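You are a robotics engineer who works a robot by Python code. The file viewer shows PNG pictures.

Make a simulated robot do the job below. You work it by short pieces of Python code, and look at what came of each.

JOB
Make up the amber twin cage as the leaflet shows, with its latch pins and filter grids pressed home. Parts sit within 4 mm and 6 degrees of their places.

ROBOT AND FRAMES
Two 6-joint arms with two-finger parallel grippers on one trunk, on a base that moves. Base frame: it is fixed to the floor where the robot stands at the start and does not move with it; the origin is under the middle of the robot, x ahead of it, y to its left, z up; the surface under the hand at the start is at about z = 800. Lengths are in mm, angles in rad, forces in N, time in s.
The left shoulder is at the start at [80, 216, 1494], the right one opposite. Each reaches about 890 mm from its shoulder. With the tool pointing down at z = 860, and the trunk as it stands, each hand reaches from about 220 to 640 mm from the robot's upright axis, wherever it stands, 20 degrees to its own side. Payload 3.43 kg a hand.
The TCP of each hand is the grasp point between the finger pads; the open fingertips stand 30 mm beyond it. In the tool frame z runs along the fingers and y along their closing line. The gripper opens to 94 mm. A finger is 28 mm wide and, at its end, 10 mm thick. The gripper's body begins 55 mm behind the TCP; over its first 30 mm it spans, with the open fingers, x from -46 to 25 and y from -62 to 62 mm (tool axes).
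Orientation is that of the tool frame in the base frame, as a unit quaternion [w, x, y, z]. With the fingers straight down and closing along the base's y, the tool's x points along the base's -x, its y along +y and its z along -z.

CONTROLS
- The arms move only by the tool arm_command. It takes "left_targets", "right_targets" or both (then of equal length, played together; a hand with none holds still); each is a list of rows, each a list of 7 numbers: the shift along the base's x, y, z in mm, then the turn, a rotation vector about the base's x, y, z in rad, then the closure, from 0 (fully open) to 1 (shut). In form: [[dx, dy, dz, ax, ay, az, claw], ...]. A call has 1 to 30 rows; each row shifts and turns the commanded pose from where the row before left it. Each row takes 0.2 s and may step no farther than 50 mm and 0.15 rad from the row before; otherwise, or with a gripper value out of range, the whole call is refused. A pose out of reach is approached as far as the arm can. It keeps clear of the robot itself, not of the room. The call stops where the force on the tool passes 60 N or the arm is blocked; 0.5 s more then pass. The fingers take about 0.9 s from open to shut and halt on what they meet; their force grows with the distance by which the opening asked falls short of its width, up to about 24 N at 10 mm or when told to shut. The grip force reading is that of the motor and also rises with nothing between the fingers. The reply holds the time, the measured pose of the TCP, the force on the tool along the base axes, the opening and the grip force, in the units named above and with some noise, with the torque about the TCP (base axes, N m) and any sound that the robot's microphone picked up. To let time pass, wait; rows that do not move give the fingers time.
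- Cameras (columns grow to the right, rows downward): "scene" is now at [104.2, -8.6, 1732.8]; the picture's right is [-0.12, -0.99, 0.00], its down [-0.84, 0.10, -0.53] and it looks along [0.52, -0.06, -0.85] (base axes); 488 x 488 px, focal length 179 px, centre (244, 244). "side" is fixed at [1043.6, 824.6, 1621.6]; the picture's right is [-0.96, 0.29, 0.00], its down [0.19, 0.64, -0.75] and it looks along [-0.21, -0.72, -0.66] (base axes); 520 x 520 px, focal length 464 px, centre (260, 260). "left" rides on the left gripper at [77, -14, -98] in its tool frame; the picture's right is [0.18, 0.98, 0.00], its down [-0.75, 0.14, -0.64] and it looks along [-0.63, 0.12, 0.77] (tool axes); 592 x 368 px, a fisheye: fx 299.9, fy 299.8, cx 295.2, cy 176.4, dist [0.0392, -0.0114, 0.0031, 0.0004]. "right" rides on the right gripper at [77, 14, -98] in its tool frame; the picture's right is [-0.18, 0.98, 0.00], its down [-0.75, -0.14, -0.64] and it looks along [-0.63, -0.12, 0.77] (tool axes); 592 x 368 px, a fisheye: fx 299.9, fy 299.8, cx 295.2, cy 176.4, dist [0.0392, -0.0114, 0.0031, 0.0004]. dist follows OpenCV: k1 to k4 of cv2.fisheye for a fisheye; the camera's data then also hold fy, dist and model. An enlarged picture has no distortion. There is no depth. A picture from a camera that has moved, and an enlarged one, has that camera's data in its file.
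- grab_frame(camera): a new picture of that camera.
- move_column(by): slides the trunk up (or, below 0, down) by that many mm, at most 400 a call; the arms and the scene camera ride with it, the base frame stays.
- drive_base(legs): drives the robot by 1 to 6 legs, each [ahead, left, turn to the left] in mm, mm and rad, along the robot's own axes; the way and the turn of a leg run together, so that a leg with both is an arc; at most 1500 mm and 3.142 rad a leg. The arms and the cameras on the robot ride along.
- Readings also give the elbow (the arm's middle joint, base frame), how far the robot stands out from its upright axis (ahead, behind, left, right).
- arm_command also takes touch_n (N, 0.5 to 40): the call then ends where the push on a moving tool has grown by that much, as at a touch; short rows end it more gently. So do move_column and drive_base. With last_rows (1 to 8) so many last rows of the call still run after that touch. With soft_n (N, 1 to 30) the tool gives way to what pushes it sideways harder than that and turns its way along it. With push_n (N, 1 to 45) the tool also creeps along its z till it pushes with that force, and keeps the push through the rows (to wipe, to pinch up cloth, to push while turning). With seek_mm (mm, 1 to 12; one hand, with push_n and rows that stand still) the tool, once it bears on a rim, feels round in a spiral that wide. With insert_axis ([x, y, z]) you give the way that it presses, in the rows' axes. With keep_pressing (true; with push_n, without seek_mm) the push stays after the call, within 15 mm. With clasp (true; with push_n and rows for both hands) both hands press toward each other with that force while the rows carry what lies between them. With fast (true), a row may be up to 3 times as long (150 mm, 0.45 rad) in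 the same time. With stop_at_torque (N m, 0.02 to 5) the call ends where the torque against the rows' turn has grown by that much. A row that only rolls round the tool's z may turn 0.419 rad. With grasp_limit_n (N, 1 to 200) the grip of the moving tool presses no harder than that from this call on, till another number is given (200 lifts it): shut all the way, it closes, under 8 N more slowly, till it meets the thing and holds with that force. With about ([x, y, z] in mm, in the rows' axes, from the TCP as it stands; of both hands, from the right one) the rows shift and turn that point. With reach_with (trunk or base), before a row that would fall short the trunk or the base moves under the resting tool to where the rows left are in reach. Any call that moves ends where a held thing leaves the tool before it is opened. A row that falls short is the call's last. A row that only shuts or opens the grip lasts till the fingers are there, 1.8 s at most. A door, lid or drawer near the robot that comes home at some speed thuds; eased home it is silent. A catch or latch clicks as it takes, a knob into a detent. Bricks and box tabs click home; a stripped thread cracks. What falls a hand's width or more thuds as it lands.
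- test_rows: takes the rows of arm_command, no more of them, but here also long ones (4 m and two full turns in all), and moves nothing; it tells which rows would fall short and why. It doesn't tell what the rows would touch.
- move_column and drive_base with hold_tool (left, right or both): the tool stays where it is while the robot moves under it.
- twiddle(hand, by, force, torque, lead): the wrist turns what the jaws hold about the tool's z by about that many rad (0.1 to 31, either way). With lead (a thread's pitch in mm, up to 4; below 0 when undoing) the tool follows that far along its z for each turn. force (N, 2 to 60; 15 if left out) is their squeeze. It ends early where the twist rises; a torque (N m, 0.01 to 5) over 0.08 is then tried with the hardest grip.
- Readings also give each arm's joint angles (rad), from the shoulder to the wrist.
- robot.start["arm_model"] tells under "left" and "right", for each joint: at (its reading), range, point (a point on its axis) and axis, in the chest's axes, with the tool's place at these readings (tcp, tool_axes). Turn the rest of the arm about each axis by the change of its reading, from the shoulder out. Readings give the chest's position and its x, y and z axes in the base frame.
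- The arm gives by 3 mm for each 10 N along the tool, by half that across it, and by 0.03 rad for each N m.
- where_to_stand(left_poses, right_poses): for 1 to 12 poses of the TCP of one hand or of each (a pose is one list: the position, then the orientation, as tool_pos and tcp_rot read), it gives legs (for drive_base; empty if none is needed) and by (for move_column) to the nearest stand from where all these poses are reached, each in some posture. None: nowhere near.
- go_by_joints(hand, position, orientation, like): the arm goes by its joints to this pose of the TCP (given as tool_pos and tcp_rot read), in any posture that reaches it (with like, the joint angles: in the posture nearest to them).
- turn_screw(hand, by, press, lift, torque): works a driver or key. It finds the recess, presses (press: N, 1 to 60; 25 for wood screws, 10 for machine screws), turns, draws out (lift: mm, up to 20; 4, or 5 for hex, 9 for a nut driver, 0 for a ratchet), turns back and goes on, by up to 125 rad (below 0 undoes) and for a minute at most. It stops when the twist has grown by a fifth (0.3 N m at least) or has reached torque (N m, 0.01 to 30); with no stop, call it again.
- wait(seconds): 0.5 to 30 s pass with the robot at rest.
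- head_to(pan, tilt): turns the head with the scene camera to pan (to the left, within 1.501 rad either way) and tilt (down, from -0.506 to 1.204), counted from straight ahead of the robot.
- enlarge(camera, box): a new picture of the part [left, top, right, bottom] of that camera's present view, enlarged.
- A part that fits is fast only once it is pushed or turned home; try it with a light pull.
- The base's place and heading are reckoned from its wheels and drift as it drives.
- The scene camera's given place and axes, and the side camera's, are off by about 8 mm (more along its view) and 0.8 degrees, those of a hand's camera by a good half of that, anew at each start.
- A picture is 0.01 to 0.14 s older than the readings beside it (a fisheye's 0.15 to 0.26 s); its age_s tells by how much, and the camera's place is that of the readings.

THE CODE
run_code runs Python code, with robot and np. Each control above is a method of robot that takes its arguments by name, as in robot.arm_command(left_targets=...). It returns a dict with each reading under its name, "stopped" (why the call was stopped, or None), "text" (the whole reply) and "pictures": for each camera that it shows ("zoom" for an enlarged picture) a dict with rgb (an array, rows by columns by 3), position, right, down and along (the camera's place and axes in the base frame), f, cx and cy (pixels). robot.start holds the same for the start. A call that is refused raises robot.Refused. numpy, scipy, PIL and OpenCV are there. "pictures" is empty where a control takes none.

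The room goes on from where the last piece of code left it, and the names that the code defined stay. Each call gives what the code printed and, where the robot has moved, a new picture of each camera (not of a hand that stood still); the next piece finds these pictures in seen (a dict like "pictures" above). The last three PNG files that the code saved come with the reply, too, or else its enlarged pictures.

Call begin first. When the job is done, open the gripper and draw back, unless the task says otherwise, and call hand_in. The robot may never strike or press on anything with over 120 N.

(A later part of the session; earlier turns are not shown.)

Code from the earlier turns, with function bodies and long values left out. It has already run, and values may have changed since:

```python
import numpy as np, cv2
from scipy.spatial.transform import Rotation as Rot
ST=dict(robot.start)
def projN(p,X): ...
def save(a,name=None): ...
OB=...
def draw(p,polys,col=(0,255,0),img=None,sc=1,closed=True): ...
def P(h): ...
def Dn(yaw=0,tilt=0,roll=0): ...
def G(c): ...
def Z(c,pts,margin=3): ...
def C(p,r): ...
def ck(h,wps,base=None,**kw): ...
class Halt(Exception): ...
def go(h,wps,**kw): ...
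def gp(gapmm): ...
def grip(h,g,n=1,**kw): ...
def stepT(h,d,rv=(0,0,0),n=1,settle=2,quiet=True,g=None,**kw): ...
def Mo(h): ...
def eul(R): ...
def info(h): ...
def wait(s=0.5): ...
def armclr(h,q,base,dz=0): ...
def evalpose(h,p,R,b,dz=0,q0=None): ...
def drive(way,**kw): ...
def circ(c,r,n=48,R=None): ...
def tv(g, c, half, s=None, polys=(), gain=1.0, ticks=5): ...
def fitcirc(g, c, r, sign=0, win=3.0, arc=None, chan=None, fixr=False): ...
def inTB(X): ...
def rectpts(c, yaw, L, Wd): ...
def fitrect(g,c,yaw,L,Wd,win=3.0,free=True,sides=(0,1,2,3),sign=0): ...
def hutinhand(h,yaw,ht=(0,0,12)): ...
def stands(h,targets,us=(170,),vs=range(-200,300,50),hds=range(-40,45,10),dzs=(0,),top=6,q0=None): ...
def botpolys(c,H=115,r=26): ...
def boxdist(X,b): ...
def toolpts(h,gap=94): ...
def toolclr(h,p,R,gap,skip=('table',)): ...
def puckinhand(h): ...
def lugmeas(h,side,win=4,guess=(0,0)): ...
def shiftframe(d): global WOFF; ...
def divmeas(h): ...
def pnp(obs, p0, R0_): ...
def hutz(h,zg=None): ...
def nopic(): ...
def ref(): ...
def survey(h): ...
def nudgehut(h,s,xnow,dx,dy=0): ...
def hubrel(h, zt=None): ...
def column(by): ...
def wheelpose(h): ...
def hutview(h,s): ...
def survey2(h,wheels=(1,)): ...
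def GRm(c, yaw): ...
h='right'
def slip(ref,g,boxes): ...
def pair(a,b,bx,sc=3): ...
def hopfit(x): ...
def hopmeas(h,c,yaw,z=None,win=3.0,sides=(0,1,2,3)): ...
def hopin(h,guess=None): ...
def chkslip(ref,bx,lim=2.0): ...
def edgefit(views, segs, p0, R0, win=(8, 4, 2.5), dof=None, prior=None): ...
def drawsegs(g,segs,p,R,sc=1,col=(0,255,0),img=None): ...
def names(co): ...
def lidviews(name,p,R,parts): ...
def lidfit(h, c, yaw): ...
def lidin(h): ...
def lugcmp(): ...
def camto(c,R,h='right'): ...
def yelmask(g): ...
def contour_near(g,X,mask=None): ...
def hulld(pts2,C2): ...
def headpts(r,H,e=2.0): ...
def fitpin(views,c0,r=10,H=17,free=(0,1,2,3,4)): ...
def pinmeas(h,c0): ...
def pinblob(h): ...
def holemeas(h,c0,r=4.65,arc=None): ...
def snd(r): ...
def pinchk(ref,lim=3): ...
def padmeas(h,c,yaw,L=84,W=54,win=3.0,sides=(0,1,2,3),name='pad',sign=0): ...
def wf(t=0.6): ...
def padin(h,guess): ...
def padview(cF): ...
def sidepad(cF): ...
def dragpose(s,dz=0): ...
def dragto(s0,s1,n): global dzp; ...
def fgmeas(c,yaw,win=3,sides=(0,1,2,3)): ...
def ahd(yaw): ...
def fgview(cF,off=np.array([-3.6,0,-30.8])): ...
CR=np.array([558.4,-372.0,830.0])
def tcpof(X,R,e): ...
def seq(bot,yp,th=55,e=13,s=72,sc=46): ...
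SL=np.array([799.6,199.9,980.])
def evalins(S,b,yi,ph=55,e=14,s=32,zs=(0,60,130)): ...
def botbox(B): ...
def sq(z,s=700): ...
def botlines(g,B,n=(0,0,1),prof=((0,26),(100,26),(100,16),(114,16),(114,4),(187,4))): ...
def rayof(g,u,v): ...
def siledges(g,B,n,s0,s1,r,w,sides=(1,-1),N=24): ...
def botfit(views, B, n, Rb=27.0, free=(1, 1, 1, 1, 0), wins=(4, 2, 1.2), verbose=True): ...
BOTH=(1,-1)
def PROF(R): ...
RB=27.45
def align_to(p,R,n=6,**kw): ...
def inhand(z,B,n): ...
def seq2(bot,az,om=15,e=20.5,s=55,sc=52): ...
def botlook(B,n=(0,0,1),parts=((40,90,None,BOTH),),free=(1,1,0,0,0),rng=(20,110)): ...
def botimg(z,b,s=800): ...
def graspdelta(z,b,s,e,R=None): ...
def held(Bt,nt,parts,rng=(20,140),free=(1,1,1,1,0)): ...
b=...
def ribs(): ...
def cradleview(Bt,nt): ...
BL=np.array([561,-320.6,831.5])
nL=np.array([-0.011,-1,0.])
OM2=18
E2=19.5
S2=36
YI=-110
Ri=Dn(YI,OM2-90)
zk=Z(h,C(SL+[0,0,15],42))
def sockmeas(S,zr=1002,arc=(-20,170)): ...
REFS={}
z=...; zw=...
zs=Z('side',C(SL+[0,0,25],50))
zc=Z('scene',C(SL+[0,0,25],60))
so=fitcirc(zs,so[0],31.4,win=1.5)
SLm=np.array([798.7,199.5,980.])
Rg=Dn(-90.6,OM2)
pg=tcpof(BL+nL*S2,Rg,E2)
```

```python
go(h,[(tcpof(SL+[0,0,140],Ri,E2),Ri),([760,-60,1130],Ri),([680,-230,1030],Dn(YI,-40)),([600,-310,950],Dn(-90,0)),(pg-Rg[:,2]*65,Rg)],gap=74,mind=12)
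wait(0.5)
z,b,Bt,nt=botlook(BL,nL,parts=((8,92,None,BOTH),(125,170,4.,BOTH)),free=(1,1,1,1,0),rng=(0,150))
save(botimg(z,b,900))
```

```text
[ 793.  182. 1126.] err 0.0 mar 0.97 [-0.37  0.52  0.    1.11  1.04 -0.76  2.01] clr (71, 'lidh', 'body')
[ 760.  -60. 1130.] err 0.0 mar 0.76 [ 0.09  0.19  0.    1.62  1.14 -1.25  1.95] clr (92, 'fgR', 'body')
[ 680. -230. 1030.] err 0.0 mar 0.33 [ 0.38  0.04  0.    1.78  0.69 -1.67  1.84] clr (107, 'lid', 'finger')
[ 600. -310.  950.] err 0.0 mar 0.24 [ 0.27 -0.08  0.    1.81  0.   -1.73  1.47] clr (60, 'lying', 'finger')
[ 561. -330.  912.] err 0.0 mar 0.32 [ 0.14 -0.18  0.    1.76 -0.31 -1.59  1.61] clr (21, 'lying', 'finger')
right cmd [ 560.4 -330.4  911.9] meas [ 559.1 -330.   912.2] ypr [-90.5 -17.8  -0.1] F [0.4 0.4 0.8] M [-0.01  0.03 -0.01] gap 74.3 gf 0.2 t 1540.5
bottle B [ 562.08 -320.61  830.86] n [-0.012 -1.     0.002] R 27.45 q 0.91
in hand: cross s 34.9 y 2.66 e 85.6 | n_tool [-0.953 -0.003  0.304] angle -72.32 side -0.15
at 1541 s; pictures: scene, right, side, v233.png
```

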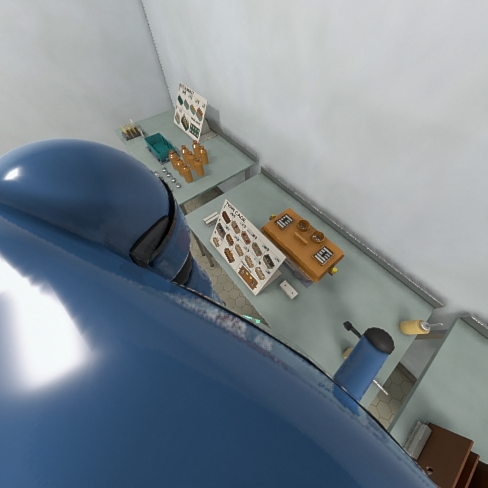

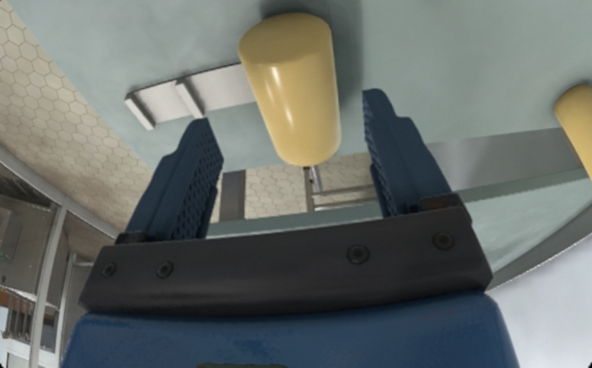

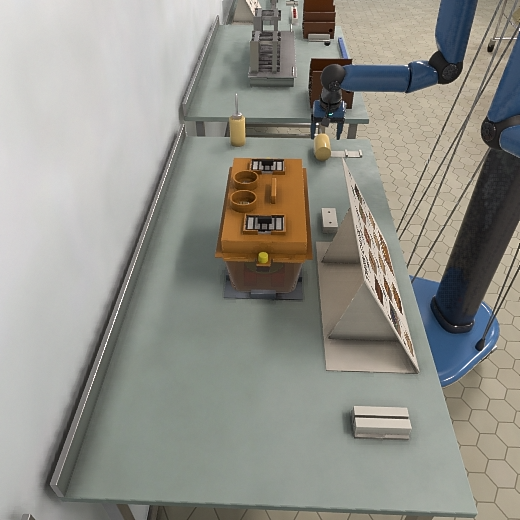

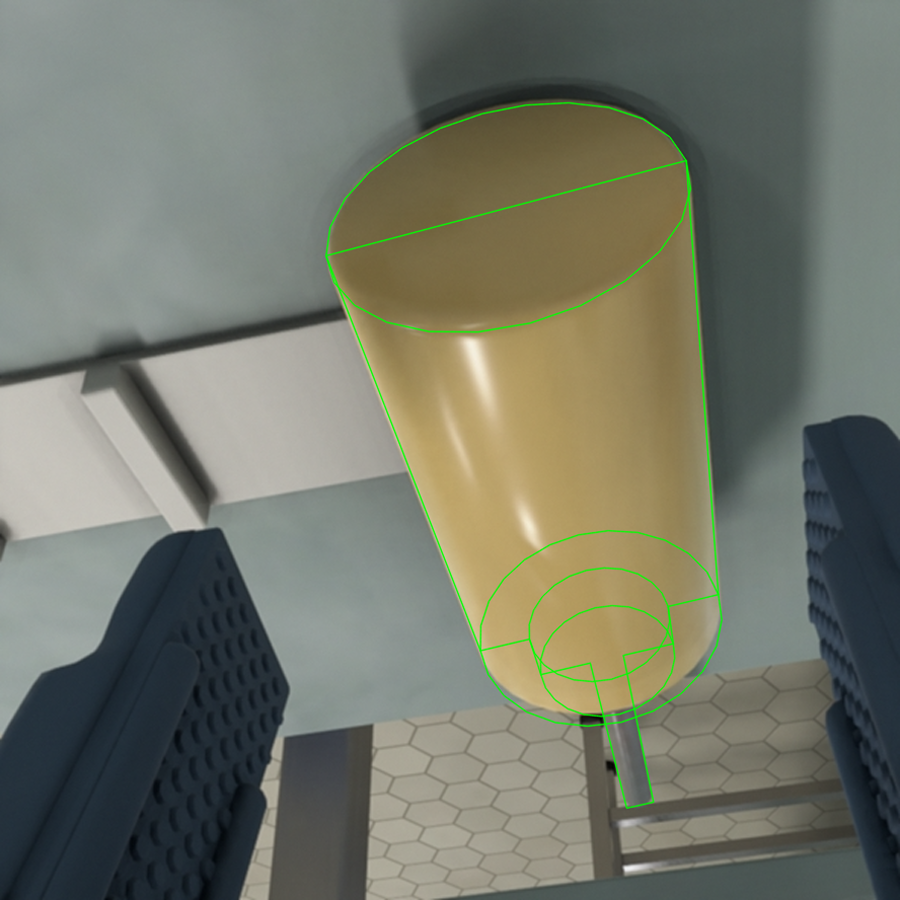

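```python
E2=19.2
d=graspdelta(z,b,S2,E2+15)
stepT(h,d,rv=[0,0,-0.15],n=6);wait(0.5)
z,b,Bt,nt=botlook(b[0],b[1],parts=((6,92,None,BOTH),),free=(1,1,1,1,0),rng=(0,110))
d=graspdelta(z,b,S2,E2)
stepT(h,d,n=6,touch_n=4,quiet=False);wait(0.5)
z,b,Bt,nt=botlook(b[0],b[1],parts=((6,92,None,BOTH),),free=(1,1,1,1,0),rng=(0,110))
save(np.hstack([botimg(z,b,800),sq(Z('side',C(CR+[0,0,0],50)),800)]))
```

```text
bottle B [ 562.19 -320.61  831.05] n [-0.012 -1.     0.007] R 27.45 q 0.96
in hand: cross s 38.4 y -1.32 e 34.7 | n_tool [-0.955 -0.003  0.297] angle -72.71 side -0.19
right cmd [ 561.3 -349.9  848.6] meas [ 560.5 -349.8  848.9] ypr [-90.5 -17.7  -0.1] F [ 1.   0.1 -0.3] M [-0.03  0.02 -0.02] gap 74.3 gf 0.1 t 1545.0
bottle B [ 561.35 -320.6   831.08] n [-0.012 -1.     0.001] R 27.45 q 0.92
in hand: cross s 34.6 y 0.25 e 18.8 | n_tool [-0.953 -0.003  0.302] angle -72.39 side -0.18
at 1546 s; pictures: scene, right, side, v234.png
```

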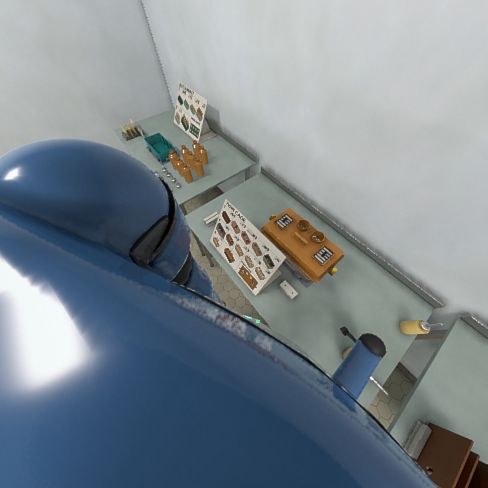

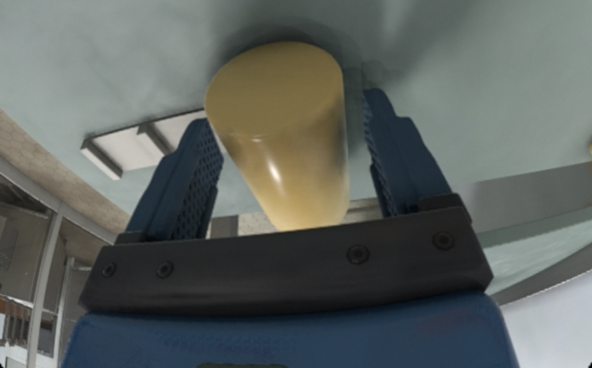

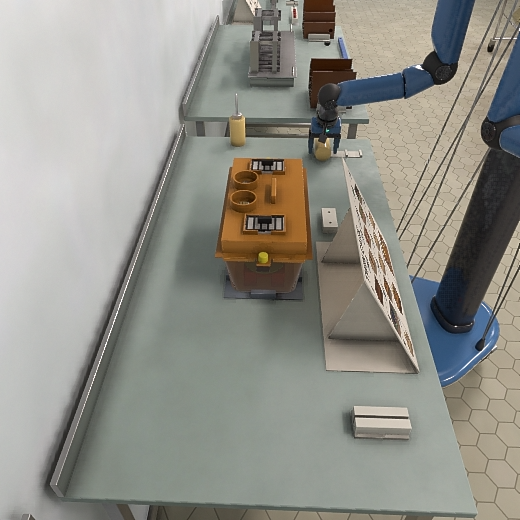

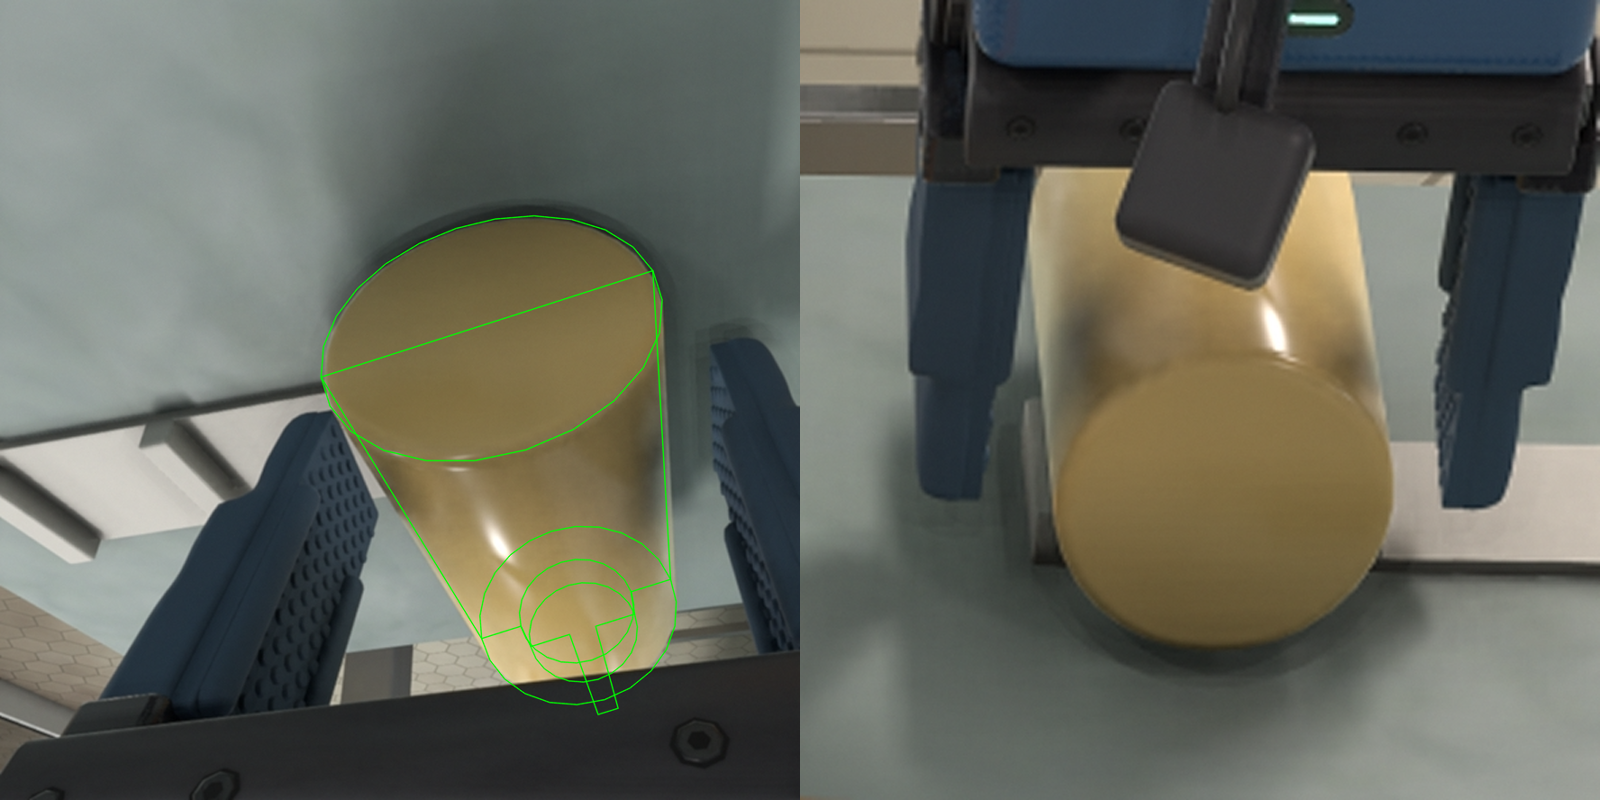

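```python
stepT(h,[0.2,-1.5,0.3],n=1)
Fe=wf(1.0)
grip(h,gp(62),2);grip(h,gp(57),2);grip(h,gp(52),2);grip(h,1.0,2)
print(wf(0.6)-Fe)
PT2=((6,92,None,BOTH),)
z,b,Bt,nt=botlook(b[0],b[1],parts=PT2,free=(1,1,1,1,0),rng=(0,110));Bt2,nt2=Bt.copy(),nt.copy()
bref=G(h);BB2=[(200,70,235,115),(265,32,310,60),(320,55,352,100)]
OB.pop('lying',None)
stepT(h,[0,0,8],n=4);print(wf(1.0)-Fe,Mo(h))
z,b,Bt,nt=held(Bt2,nt2,PT2,rng=(0,110));print(slip(bref,G(h),BB2))
save(np.hstack([botimg(z,b,800),sq(Z('side',C(CR+[0,0,0],50)),800)]))
```

```text
right cmd [ 561.5 -351.4  848.9] meas [ 561.8 -351.1  849.3] ypr [-90.5 -17.7  -0.1] F [-0.1 -0.1  0.2] M [-0.03 -0.    0.03] gap 62.4 gf 0.1 t 1548.2
right cmd [ 561.5 -351.4  848.9] meas [ 561.8 -351.   848.9] ypr [-90.5 -17.7  -0.1] F [-0.2 -0.5  0.9] M [-0.02 -0.03  0.01] gap 57.4 gf 0.1 t 1549.5
right cmd [ 561.5 -351.4  848.9] meas [ 561.3 -351.2  848.3] ypr [-90.6 -17.8   0.1] F [ 0.  -0.3  0.2] M [-0.01 -0.03  0.  ] gap 53.9 gf 4.5 t 1550.5
right cmd [ 561.5 -351.4  848.9] meas [ 561.4 -351.3  848.3] ypr [-90.6 -17.8   0.1] F [-0.5  0.5 -0.3] M [ 0.06  0.03 -0.04] gap 53.8 gf 24.0 t 1551.3
[ 0.076 -1.138  0.5  ]
bottle B [ 561.76 -320.61  830.46] n [-0.011 -1.    -0.   ] R 27.45 q 0.69
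in hand: cross s 36.4 y -0.16 e 18.4 | n_tool [-0.952 -0.001  0.305] angle -72.21 side -0.08
[-0.328 -1.806 -2.9  ] [0.063 0.001 0.01 ]
bottle B [ 562.22 -319.73  838.87] n [-0.011 -1.    -0.003] R 27.45 q 0.65
in hand: cross s 36.4 y -0.17 e 18.4 | n_tool [-0.952 -0.002  0.306] angle -72.16 side -0.10
[(3.25, -4.5, 0.72), (-1.25, -0.75, 0.98), (0.0, -0.25, 0.99)]
at 1554 s; pictures: scene, right, side, v235.png
```

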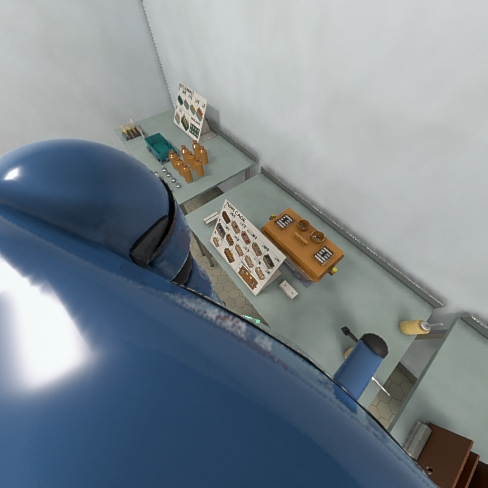

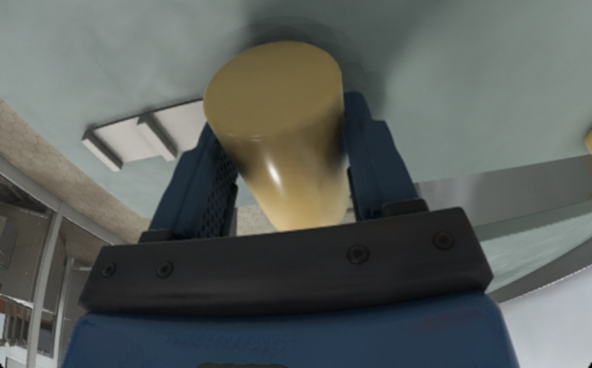

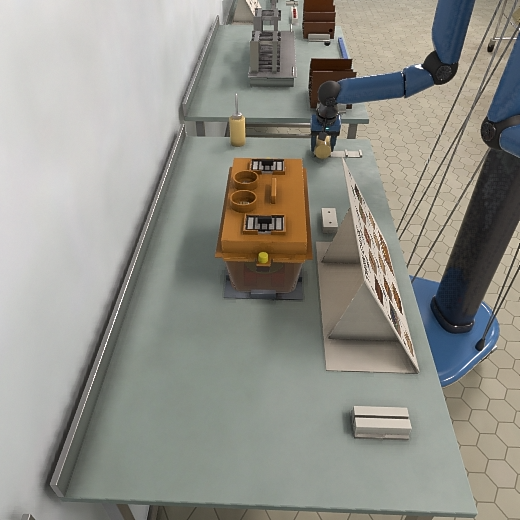

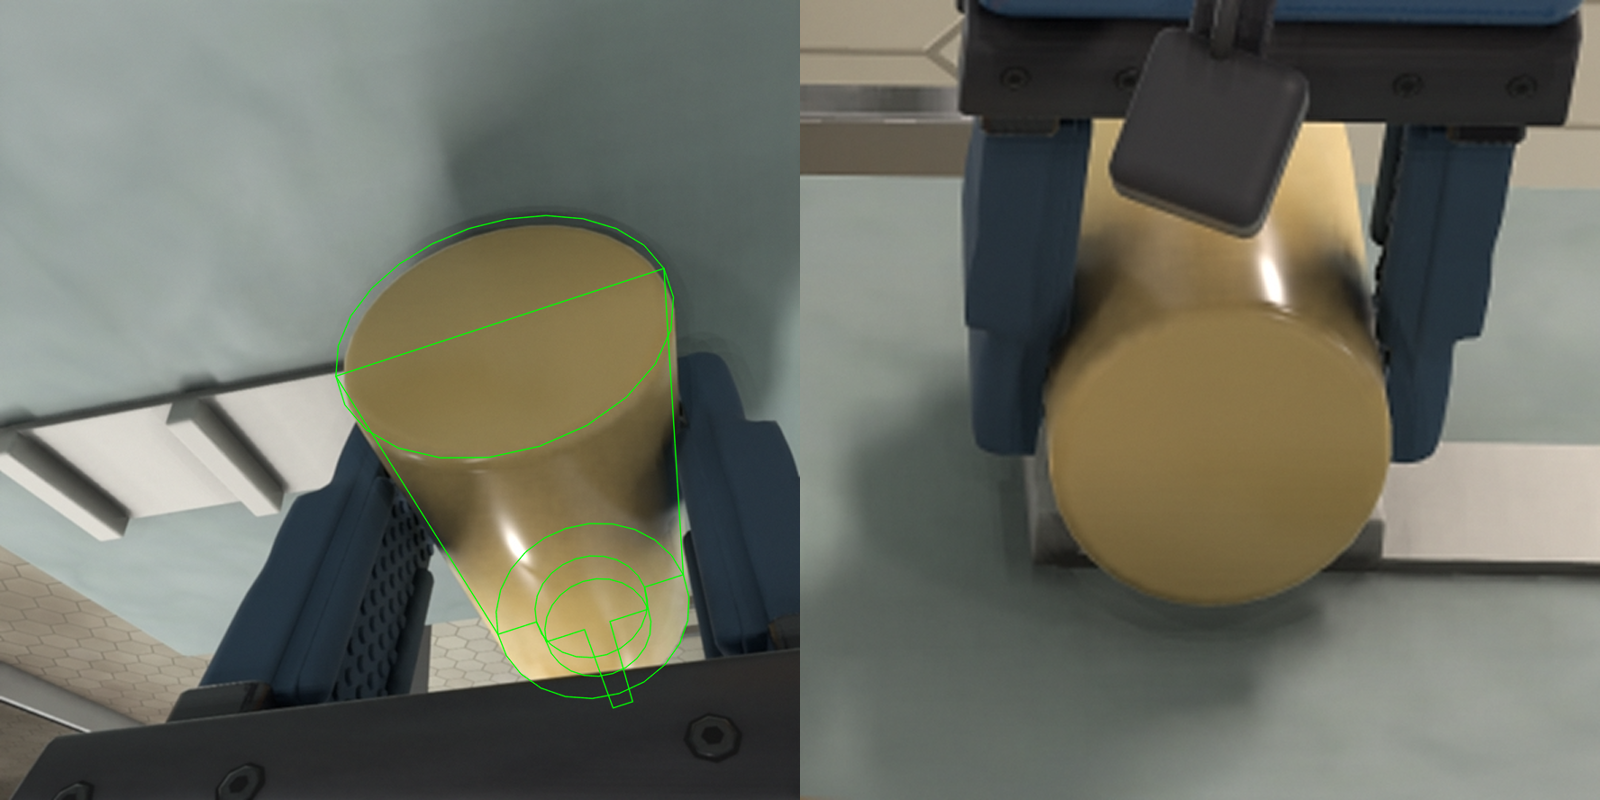

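```python
Bt2=Bt2+nt2*1.2
E2=18.4
stg=[([561,-352,880],Dn(-90.6,18)),([620,-290,922],Dn(-95,-10)),([680,-240,965],Dn(-103,-42)),([720,-200,990],Dn(YI,-72.2))]
print(ck(h,[(tcpof(X,R,E2),R) for X,R in stg]+[(tcpof([740,-160,1185],Ri,E2),Ri),(tcpof(SLm+[0,0,205],Ri,E2),Ri)],gap=54,skip=('rack',)))
ims=[]
for X,R in stg:
    go(h,[(tcpof(X,R,E2),R)],gap=54,step=12,astep=0.06,verbose=False,skip=('rack',));wait(0.5)
    z,b,Bt,nt=held(Bt2,nt2,((4,20,None,BOTH),(55,92,None,BOTH)),rng=(0,110));ims.append(botimg(z,b,470))
    if np.degrees(np.arccos(min(1,nt@nt2)))>3: break
save(np.hstack(ims))
```

```text
[ 561. -346.  897.] err 0.0 mar 0.47 [ 0.19 -0.18  0.    1.71 -0.31 -1.54  1.58] clr (43, 'table', 'finger')
[ 620. -293.  940.] err 0.0 mar 0.31 [ 0.32 -0.03  0.    1.72  0.18 -1.7   1.53] clr (75, 'table', 'finger')
[ 677. -252.  979.] err 0.0 mar 0.30 [ 0.45  0.09  0.    1.55  0.74 -1.66  1.58] clr (116, 'table', 'finger')
[ 714. -216.  996.] err 0.0 mar 0.39 [ 0.49  0.14  0.    1.26  1.27 -1.49  1.42] clr (130, 'llugR', 'finger')
[ 734. -176. 1191.] err 0.0 mar 0.43 [ 0.38  0.17  0.    1.83  1.23 -1.58  2.03] clr (134, 'pinR', 'finger')
[ 793.  183. 1191.] err 0.0 mar 0.50 [-0.38  0.53  0.    1.3   0.88 -0.87  2.24] clr (155, 'fgR', 'body')
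True
STOPPED: stopped in row 6 (right hand): the held thing left the tool; the commanded pose is now the measured one
right cmd [ 561.4 -347.   895.9] meas [ 561.4 -347.   895.9] ypr [-90.6 -17.9  -0. ] F [ 0.3 -0.1 -0.1] M [ 0.   -0.03 -0.02] gap 0.0 gf 17.7 t 1556.4
Traceback (most recent call last):
  File "code302", line 7, in <module>
    go(h,[(tcpof(X,R,E2),R)],gap=54,step=12,astep=0.06,verbose=False,skip=('rack',));wait(0.5)
    ~~^^^^^^^^^^^^^^^^^^^^^^^^^^^^^^^^^^^^^^^^^^^^^^^^^^^^^^^^^^^^^^^^^^^^^^^^^^^^^^
  File "code35", line 4, in go
    if not path(h,W_(wps),**kw): raise Halt('go')
                                 ^^^^^^^^^^^^^^^^
Halt: go
at 1556 s; pictures: scene, right, side
```

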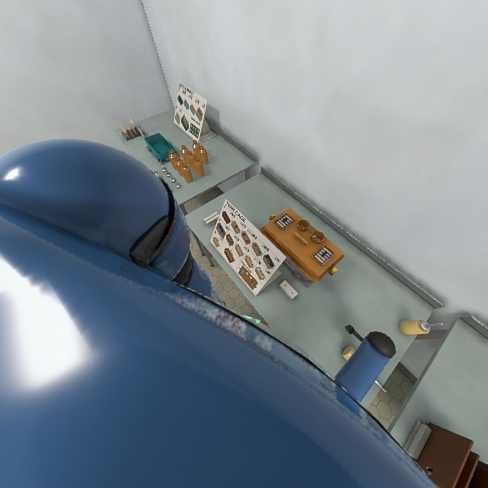

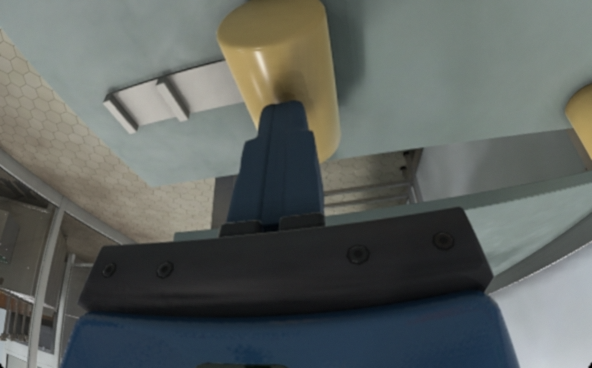

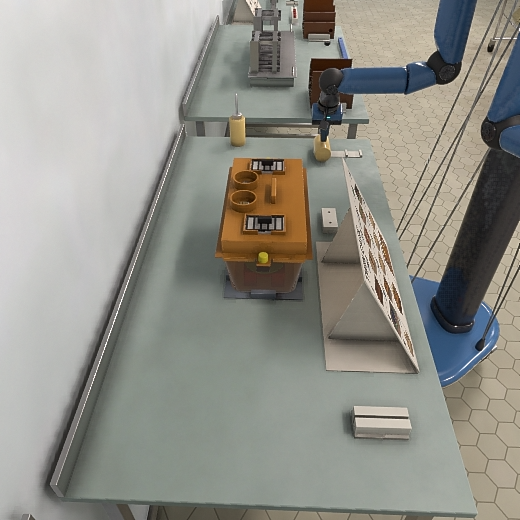

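```python
print(ST['text'])
grip(h,gp(74),2);wait(0.5)
z,b,Bt,nt=botlook(BL,nL,parts=((8,92,None,BOTH),),free=(1,1,1,1,0),rng=(0,150))
zs=Z('side',C(np.array([520,-385,820]),95))
save(np.hstack([botimg(z,b,800),sq({'rgb':draw(zs,ribs(),sc=1.5)},800)]))
```

```text
clock: 1556.4
left_tool_pos: [239.8, 370.4, 1048.6]
left_tcp_rot: [0.07, -0.602, 0.794, 0.051]
left_contact_force: [-0.7, -0.3, 0.3]
left_mean force: [0.0, 0.0, -0.1]
left_moment: [0.0, -0.05, -0.04]
left_finger_gap: 76.6
left_grasp_force: 0.0
left_joint angles: [1.766, -0.201, 0.0, 2.234, 0.058, -1.868, -0.29]
left_elbow: [241.6, 34.8, 1142.4]
right_tool_pos: [423.3, -514.2, 895.8]
right_tcp_rot: [0.089, 0.808, 0.569, -0.127]
right_contact_force: [0.3, -0.2, -0.1]
right_mean force: [-0.16, 0.15, 0.16]
right_moment: [-0.01, -0.03, -0.02]
right_finger_gap: 0.0
right_grasp_force: 17.7
right_joint angles: [0.195, -0.175, 0.0, 1.709, -0.312, -1.532, 1.573]
right_elbow: [144.9, -342.5, 1140.8]
right joints allow a turn about the tool's z of: [1.396, -4.538]
trunk travel left (down, up): [-835.0, 5.0]
robot x, y, heading: [129.1, -130.4, -0.157]
stands out: [410.0, 366.0, 547.0, 362.0]
chest position: [127.6, -128.2, 1503.1]
chest axes: [[0.9876, -0.1572, -0.0001], [0.1572, 0.9876, 0.0], [0.0001, 0.0, 1.0]]
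head pan, tilt: [0.712, 1.061]
stops so far: 1
stopped in row 6 (right hand): the held thing left the tool; the commanded pose is now the measured one
right cmd [ 561.4 -347.   895.9] meas [ 561.5 -346.9  895.6] ypr [-90.6 -17.9  -0. ] F [ 1.4 -0.9  0.2] M [-0.    0.01 -0.03] gap 74.0 gf 0.1 t 1557.7
bottle B [ 561.7  -320.63  829.04] n [-0.004 -1.     0.025] R 27.45 q 0.96
in hand: cross s 47.1 y 0.65 e 68.7 | n_tool [-0.959  0.007  0.285] angle -73.45 side 0.38
at 1558 s; pictures: scene, right, side, v236.png
```

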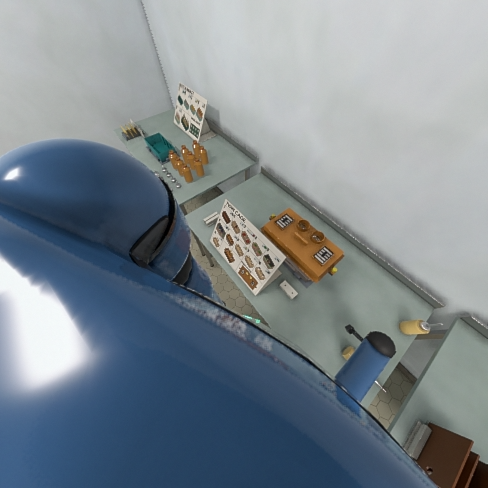

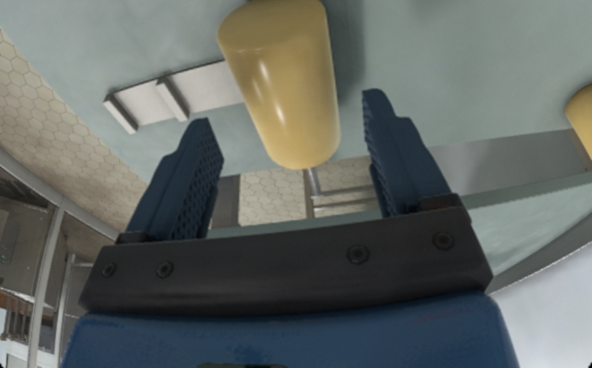

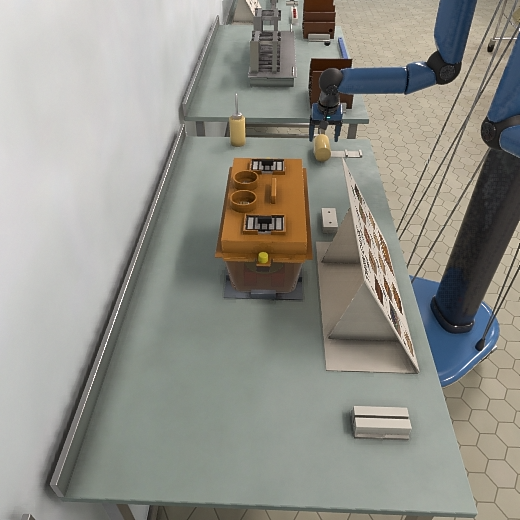

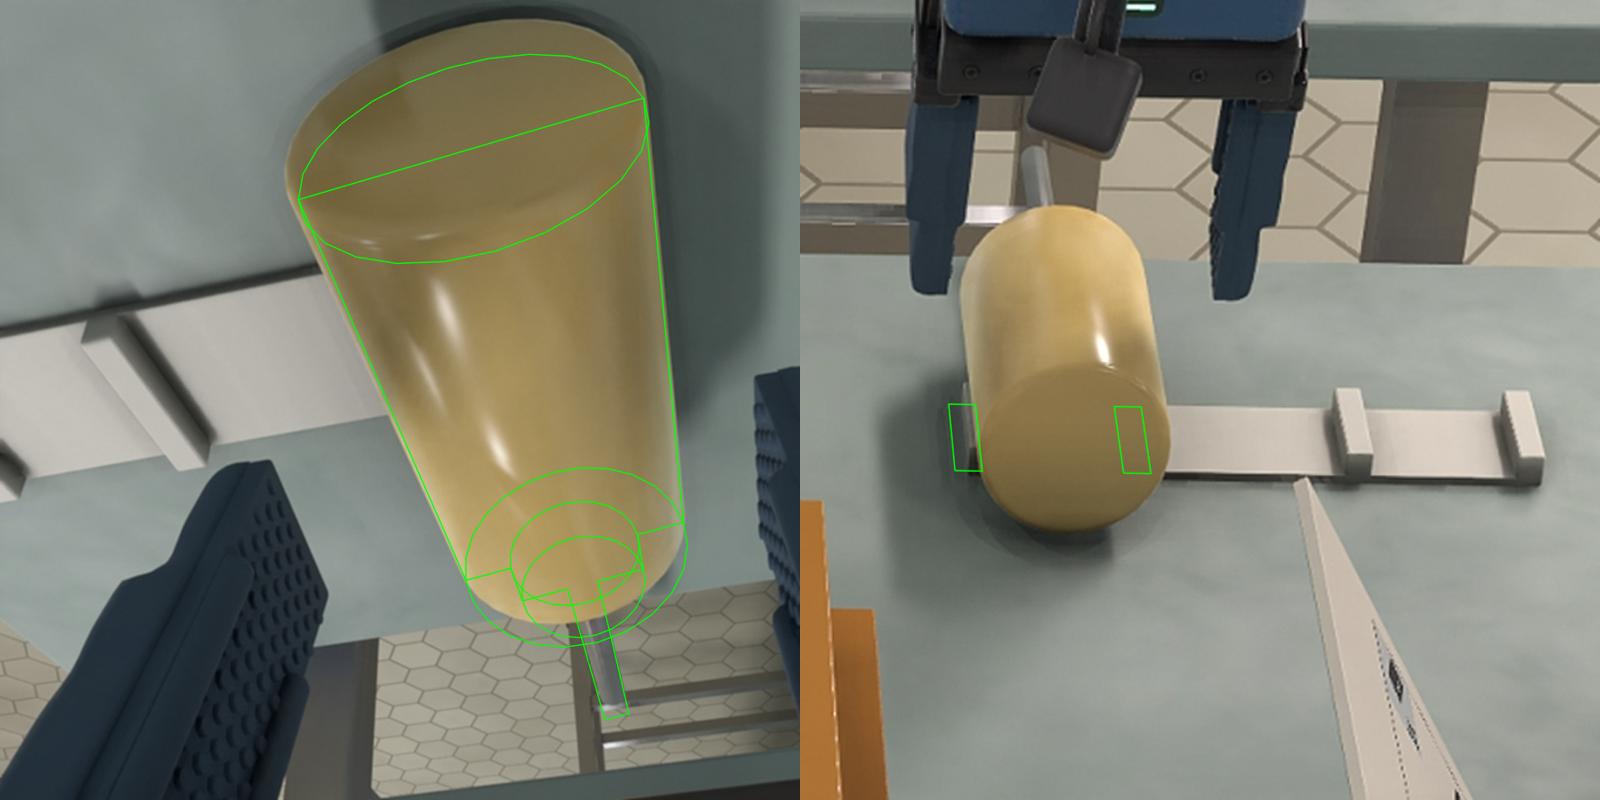

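```python
def axialfit(z,B,n,Rb=26.3):
    # place the base disc along the axis by its outline against the background
    best=None;img=cv2.GaussianBlur(z['rgb'].astype(np.float32),(0,0),1.0)
    o=z['position'];a=(o-B)-n*((o-B)@n);a/=np.linalg.norm(a);t=np.cross(n,a);an=np.radians(np.linspace(125,235,23));ds=np.linspace(-9,9,145)
    X=B+ds[None,:,None]*n+Rb*(np.cos(an)[:,None,None]*a+np.sin(an)[:,None,None]*t)
    u,v=projN(z,X);pf=cv2.remap(img,(u-.5).astype(np.float32),(v-.5).astype(np.float32),cv2.INTER_LINEAR)
    yel=pf[...,0]-pf[...,2];k=np.gradient(cv2.GaussianBlur(yel,(9,1),2),axis=1).argmax(1)
    return float(np.median(ds[k]))
def lyfit(B,n,parts=PT2,free=(1,1,1,1,0)):
    n=np.array(n,float);z=Z(h,np.vstack([C(B+n*s_,38) for s_ in (0,110)]))
    b=botfit([(z,list(parts))],B,n,RB,free=free,verbose=False);ds=axialfit(z,b[0],b[1],26.9);b=(b[0]+b[1]*ds,)+b[1:]
    print('B',b[0].round(2),'n',b[1].round(3),'q %.2f ds %.2f'%(b[3],ds),end=' ');Bt,nt=inhand(z,b[0],b[1]);return z,b,Bt,nt
def lyheld(Bt,nt,parts=((4,20,None,BOTH),(58,92,None,BOTH))):
    tp,tR=G(h)['tool'];return lyfit(tp+tR@Bt,tR@nt,parts)
z,b,Bt,nt=lyfit(np.array([561.7,-315,831.]),np.array([-0.004,-1,0]))
im0=botimg(z,b,600)
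S2=40;E2=18.5
yw=np.degrees(np.arctan2(b[1][1],b[1][0]));Rg=Dn(yw,16);print(yw)
bl=(b[0]*[1,1,0]+[0,0,831.],b[1]*[1,1,0])
d=graspdelta(z,bl,S2,E2+15,Rg)
stepT(h,d,rv=np.degrees(Rot.from_matrix(Rg@z['tool'][1].T).as_rotvec()),n=6);wait(0.5)
z,b,Bt,nt=lyfit(b[0],b[1]);im1=botimg(z,b,600)
d=graspdelta(z,b,S2,E2)
stepT(h,d,n=6,touch_n=4,quiet=False);wait(0.5)
z,b,Bt,nt=lyfit(b[0],b[1])
save(np.hstack([im0,im1,botimg(z,b,600)]))
```

```text
B [ 561.69 -315.01  829.15] n [-0.003 -1.     0.023] q 0.90 ds 0.00 in hand: cross s 52.6 y 0.64 e 68.6 | n_tool [-0.958  0.007  0.287] angle -73.32 side 0.41
-90.18635877963817
B [ 562.18 -316.01  829.52] n [-0.003 -1.     0.015] q 0.94 ds 1.00 in hand: cross s 40.8 y 0.31 e 34.7 | n_tool [-0.966 -0.002  0.26 ] angle -74.91 side -0.10
right cmd [ 562.4 -350.3  848.2] meas [ 563.2 -349.8  848.7] ypr [-90.1 -15.9   0.2] F [ 0.5  0.4 -0.2] M [-0.01  0.02  0.  ] gap 74.0 gf 0.1 t 1562.3
B [ 562.71 -314.74  831.46] n [-0.001 -1.    -0.002] q 0.94 ds -1.25 in hand: cross s 39.6 y -0.47 e 18.0 | n_tool [-0.962 -0.001  0.275] angle -74.07 side -0.05
at 1563 s; pictures: scene, right, side, v237.png
```

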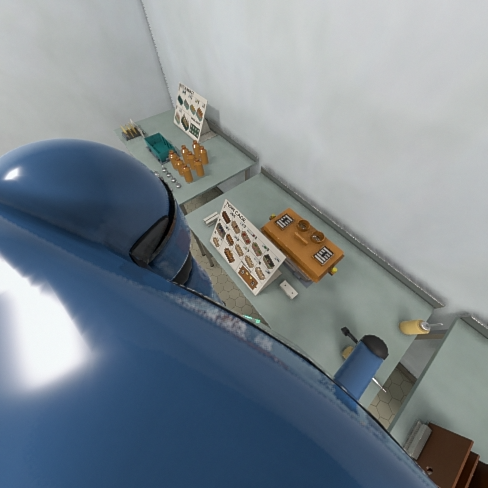

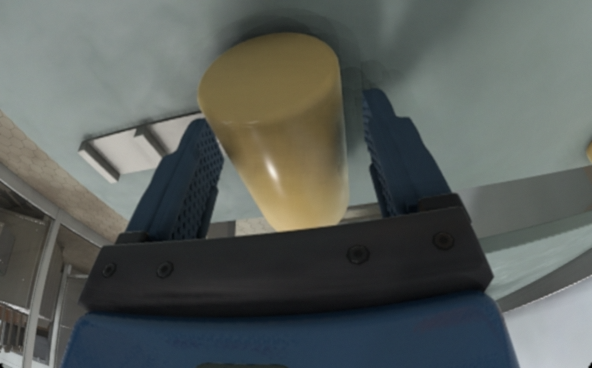

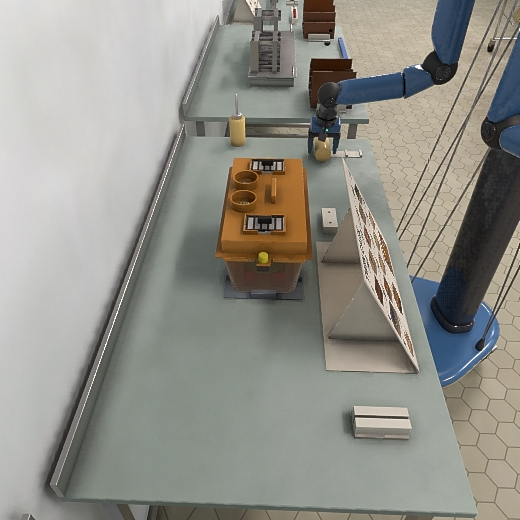

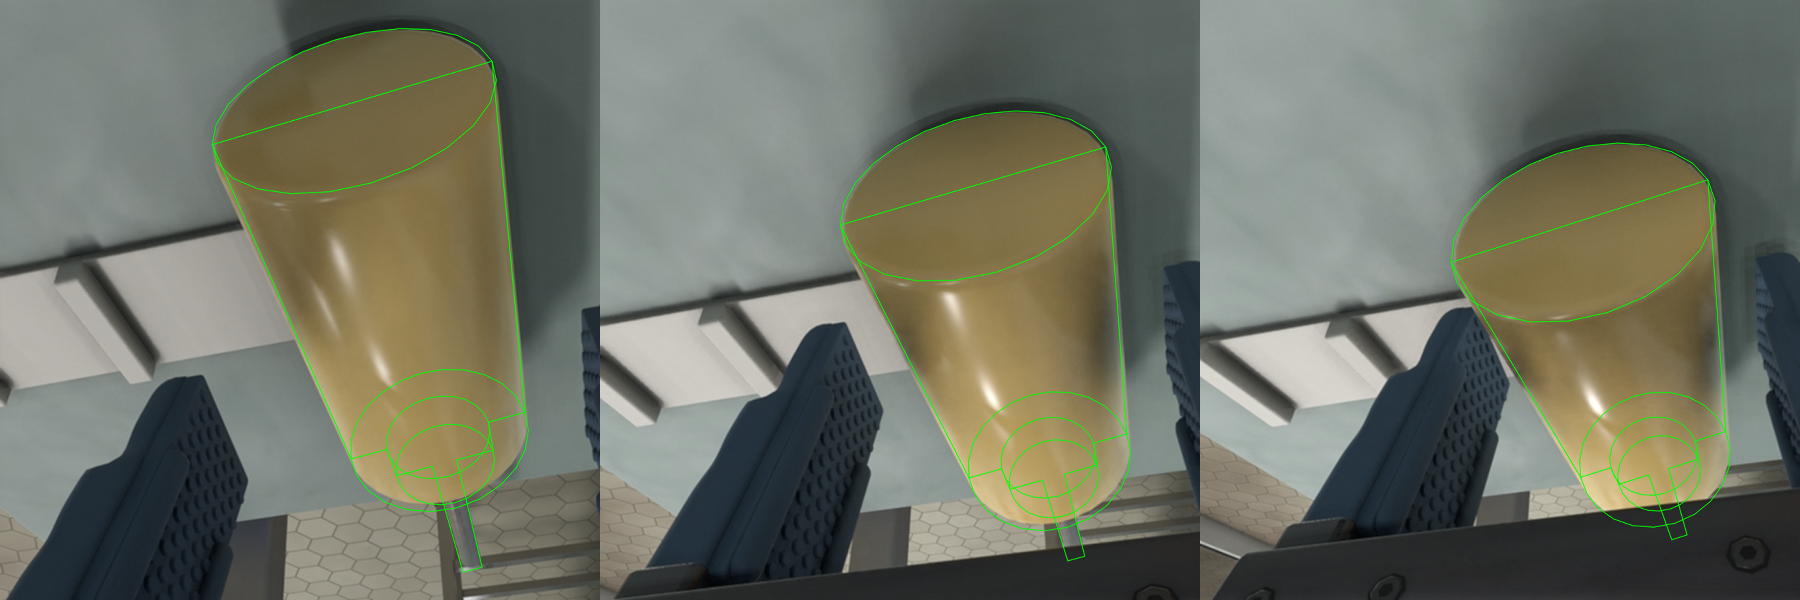

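```python
stepT(h,[-0.4,0,0],n=1)
Fe=wf(1.0)
grip(h,gp(62),2);grip(h,gp(57),2);grip(h,gp(52),2);grip(h,1.0,2)
z,b,Bt2,nt2=lyheld(Bt,nt)
zref=Z(h,np.vstack([C(b[0]+b[1]*s_,38) for s_ in (0,110)]))
r=stepT(h,[0,0,6],n=3);print(wf(1.0)-Fe,Mo(h));lyheld(Bt2,nt2)
for i in range(3):
    r=stepT(h,[0,0,12],n=1)
    if r['stopped']: break
    r=stepT(h,[0,0,-12],n=1)
    if r['stopped']: break
    wait(0.5);lyheld(Bt2,nt2)
wait(5);z,b,Bt,nt=lyheld(Bt2,nt2);info(h)
save(botimg(z,b,700))
```

```text
right cmd [ 562.  -350.3  848.2] meas [ 562.4 -349.8  849.2] ypr [-90.1 -15.9   0.2] F [ 0.3  0.  -0.6] M [-0.02  0.02 -0.04] gap 62.1 gf 0.1 t 1565.5
right cmd [ 562.  -350.3  848.2] meas [ 562.5 -349.7  848.8] ypr [-90.1 -15.9   0.2] F [ 0.1  0.3 -0.1] M [0.03 0.01 0.02] gap 56.8 gf 0.1 t 1566.5
right cmd [ 562.  -350.3  848.2] meas [ 561.8 -350.   848.5] ypr [-90.1 -15.8   0.2] F [-0.   0.3 -0.7] M [0.01 0.   0.01] gap 55.0 gf 6.1 t 1567.5
right cmd [ 562.  -350.3  848.2] meas [ 561.9 -350.2  848.6] ypr [-90.1 -15.7   0.1] F [-0.5 -0.4 -0.2] M [ 0.04  0.04 -0.02] gap 54.3 gf 23.2 t 1568.5
B [ 561.87 -316.07  831.47] n [-0.    -1.    -0.001] q 0.80 ds 0.62 in hand: cross s 39.0 y -0.05 e 17.9 | n_tool [-0.963  0.002  0.271] angle -74.25 side 0.09
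[-1.007 -0.454 -3.9  ] [0.047 0.016 0.01 ]
B [ 562.73 -315.35  837.63] n [ 0.002 -1.    -0.001] q 0.82 ds 0.00 in hand: cross s 39.0 y -0.06 e 17.9 | n_tool [-0.962  0.002  0.272] angle -74.25 side 0.09
B [ 563.93 -316.8   836.16] n [ 0. -1. -0.] q 0.80 ds 0.00 in hand: cross s 39.0 y -0.06 e 17.9 | n_tool [-0.962  0.002  0.272] angle -74.25 side 0.10
B [ 560.65 -314.79  836.51] n [ 0.    -1.    -0.001] q 0.81 ds 0.00 in hand: cross s 39.0 y -0.06 e 17.9 | n_tool [-0.962  0.002  0.272] angle -74.24 side 0.09
B [ 562.68 -316.47  836.34] n [ 0.001 -1.    -0.001] q 0.80 ds 0.12 in hand: cross s 38.9 y -0.07 e 17.9 | n_tool [-0.962  0.001  0.272] angle -74.22 side 0.07
B [ 562.68 -316.47  836.34] n [ 0.001 -1.    -0.001] q 0.79 ds 0.12 in hand: cross s 38.9 y -0.08 e 17.9 | n_tool [-0.962  0.001  0.272] angle -74.21 side 0.07
right cmd [ 562.3 -350.4  854.2] meas [ 562.8 -350.6  853.8] ypr [-90.1 -15.8   0.2] F [-0.1  0.5 -2.7] M [ 0.04 -0.02  0.01] gap 54.3 gf 23.3 t 1581.5
at 1582 s; pictures: scene, right, side, v238.png
```

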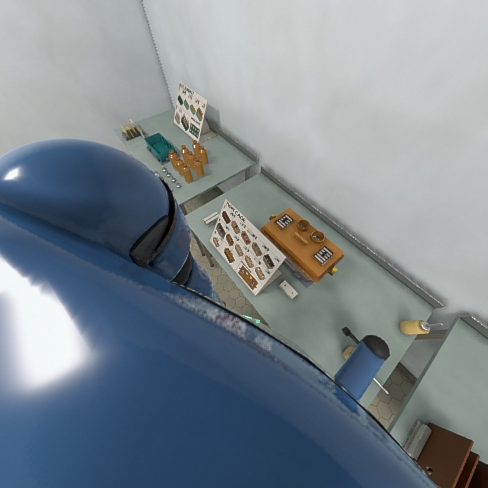

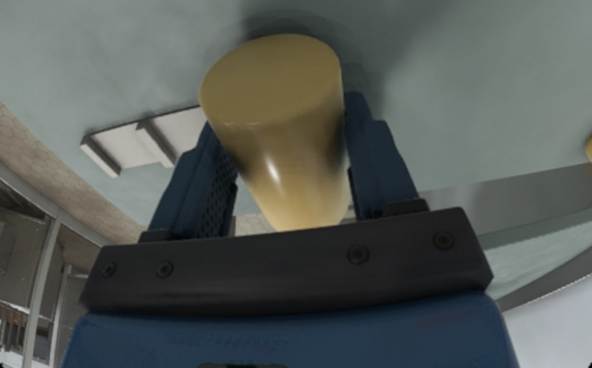

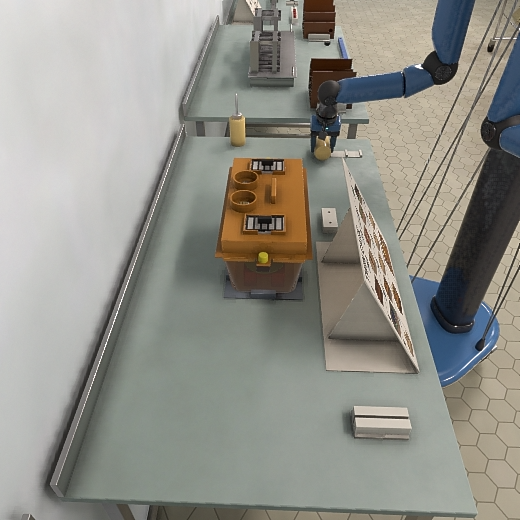

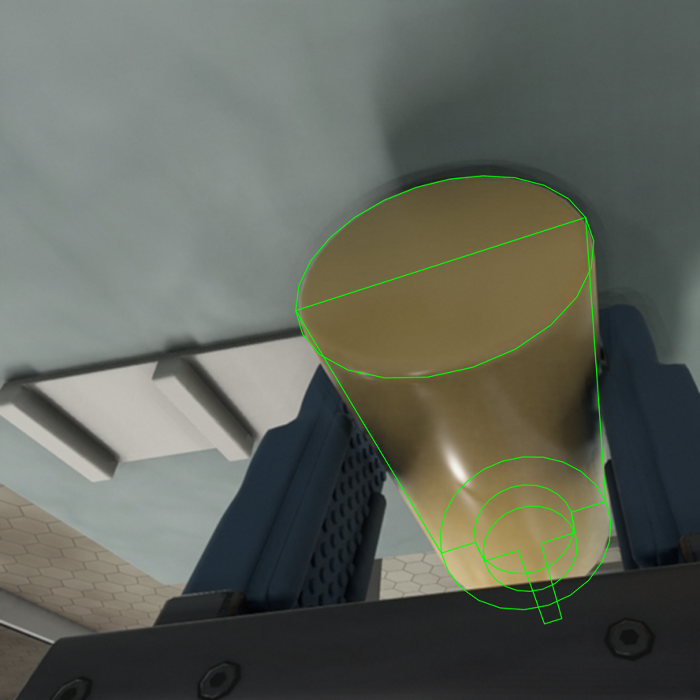

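```python
E2=17.9;S2=39;OM2=15.8
def stage(X,R,step=7,astep=0.05,skip=('rack',)):
    go(h,[(tcpof(X,R,E2),R)],gap=54,step=step,astep=astep,verbose=False,skip=skip,quiet=True);wait(0.5)
    z,b,Bt,nt=lyheld(Bt2,nt2)
    dv=np.linalg.norm(Bt+40*nt-Bt2-40*nt2);da=np.degrees(np.arccos(min(1,nt@nt2)))
    if dv>2.5 or da>3: save(botimg(z,b,700));raise Halt('moved in hand')
    return z,b
for X,t in (([562,-355,855],OM2),([562,-355,878],OM2-8),([562,-352,900],OM2-25),([562,-348,928],OM2-42)):
    z,b=stage(X,Dn(-90.1,t))
info(h)
```

```text
B [ 562.74 -315.98  853.96] n [ 0.    -1.     0.003] q 0.90 ds 0.00 in hand: cross s 39.0 y -0.06 e 17.9 | n_tool [-0.962  0.001  0.272] angle -74.22 side 0.08
B [ 563.06 -316.04  883.62] n [-0.001 -0.991 -0.134] q 0.84 ds 0.12 in hand: cross s 38.9 y -0.06 e 18.0 | n_tool [-0.962  0.001  0.273] angle -74.17 side 0.06
B [ 561.03 -316.58  916.01] n [ 0.002 -0.907 -0.421] q 0.85 ds 0.00 in hand: cross s 39.0 y -0.05 e 17.9 | n_tool [-0.962  0.001  0.272] angle -74.23 side 0.08
B [ 562.28 -319.31  955.12] n [-0.    -0.744 -0.668] q 0.81 ds 0.00 in hand: cross s 39.0 y -0.07 e 17.9 | n_tool [-0.962  0.001  0.272] angle -74.24 side 0.06
right cmd [ 562.  -355.9  944.1] meas [ 562.4 -356.4  945.5] ypr [-90.   26.2  -0.2] F [ 0.  -0.3 -1.7] M [0.03 0.   0.02] gap 54.3 gf 22.8 t 1589.3
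at 1589 s; pictures: scene, right, side, 3893_zoom.png, 3900_zoom.png, 3907_zoom.png
```

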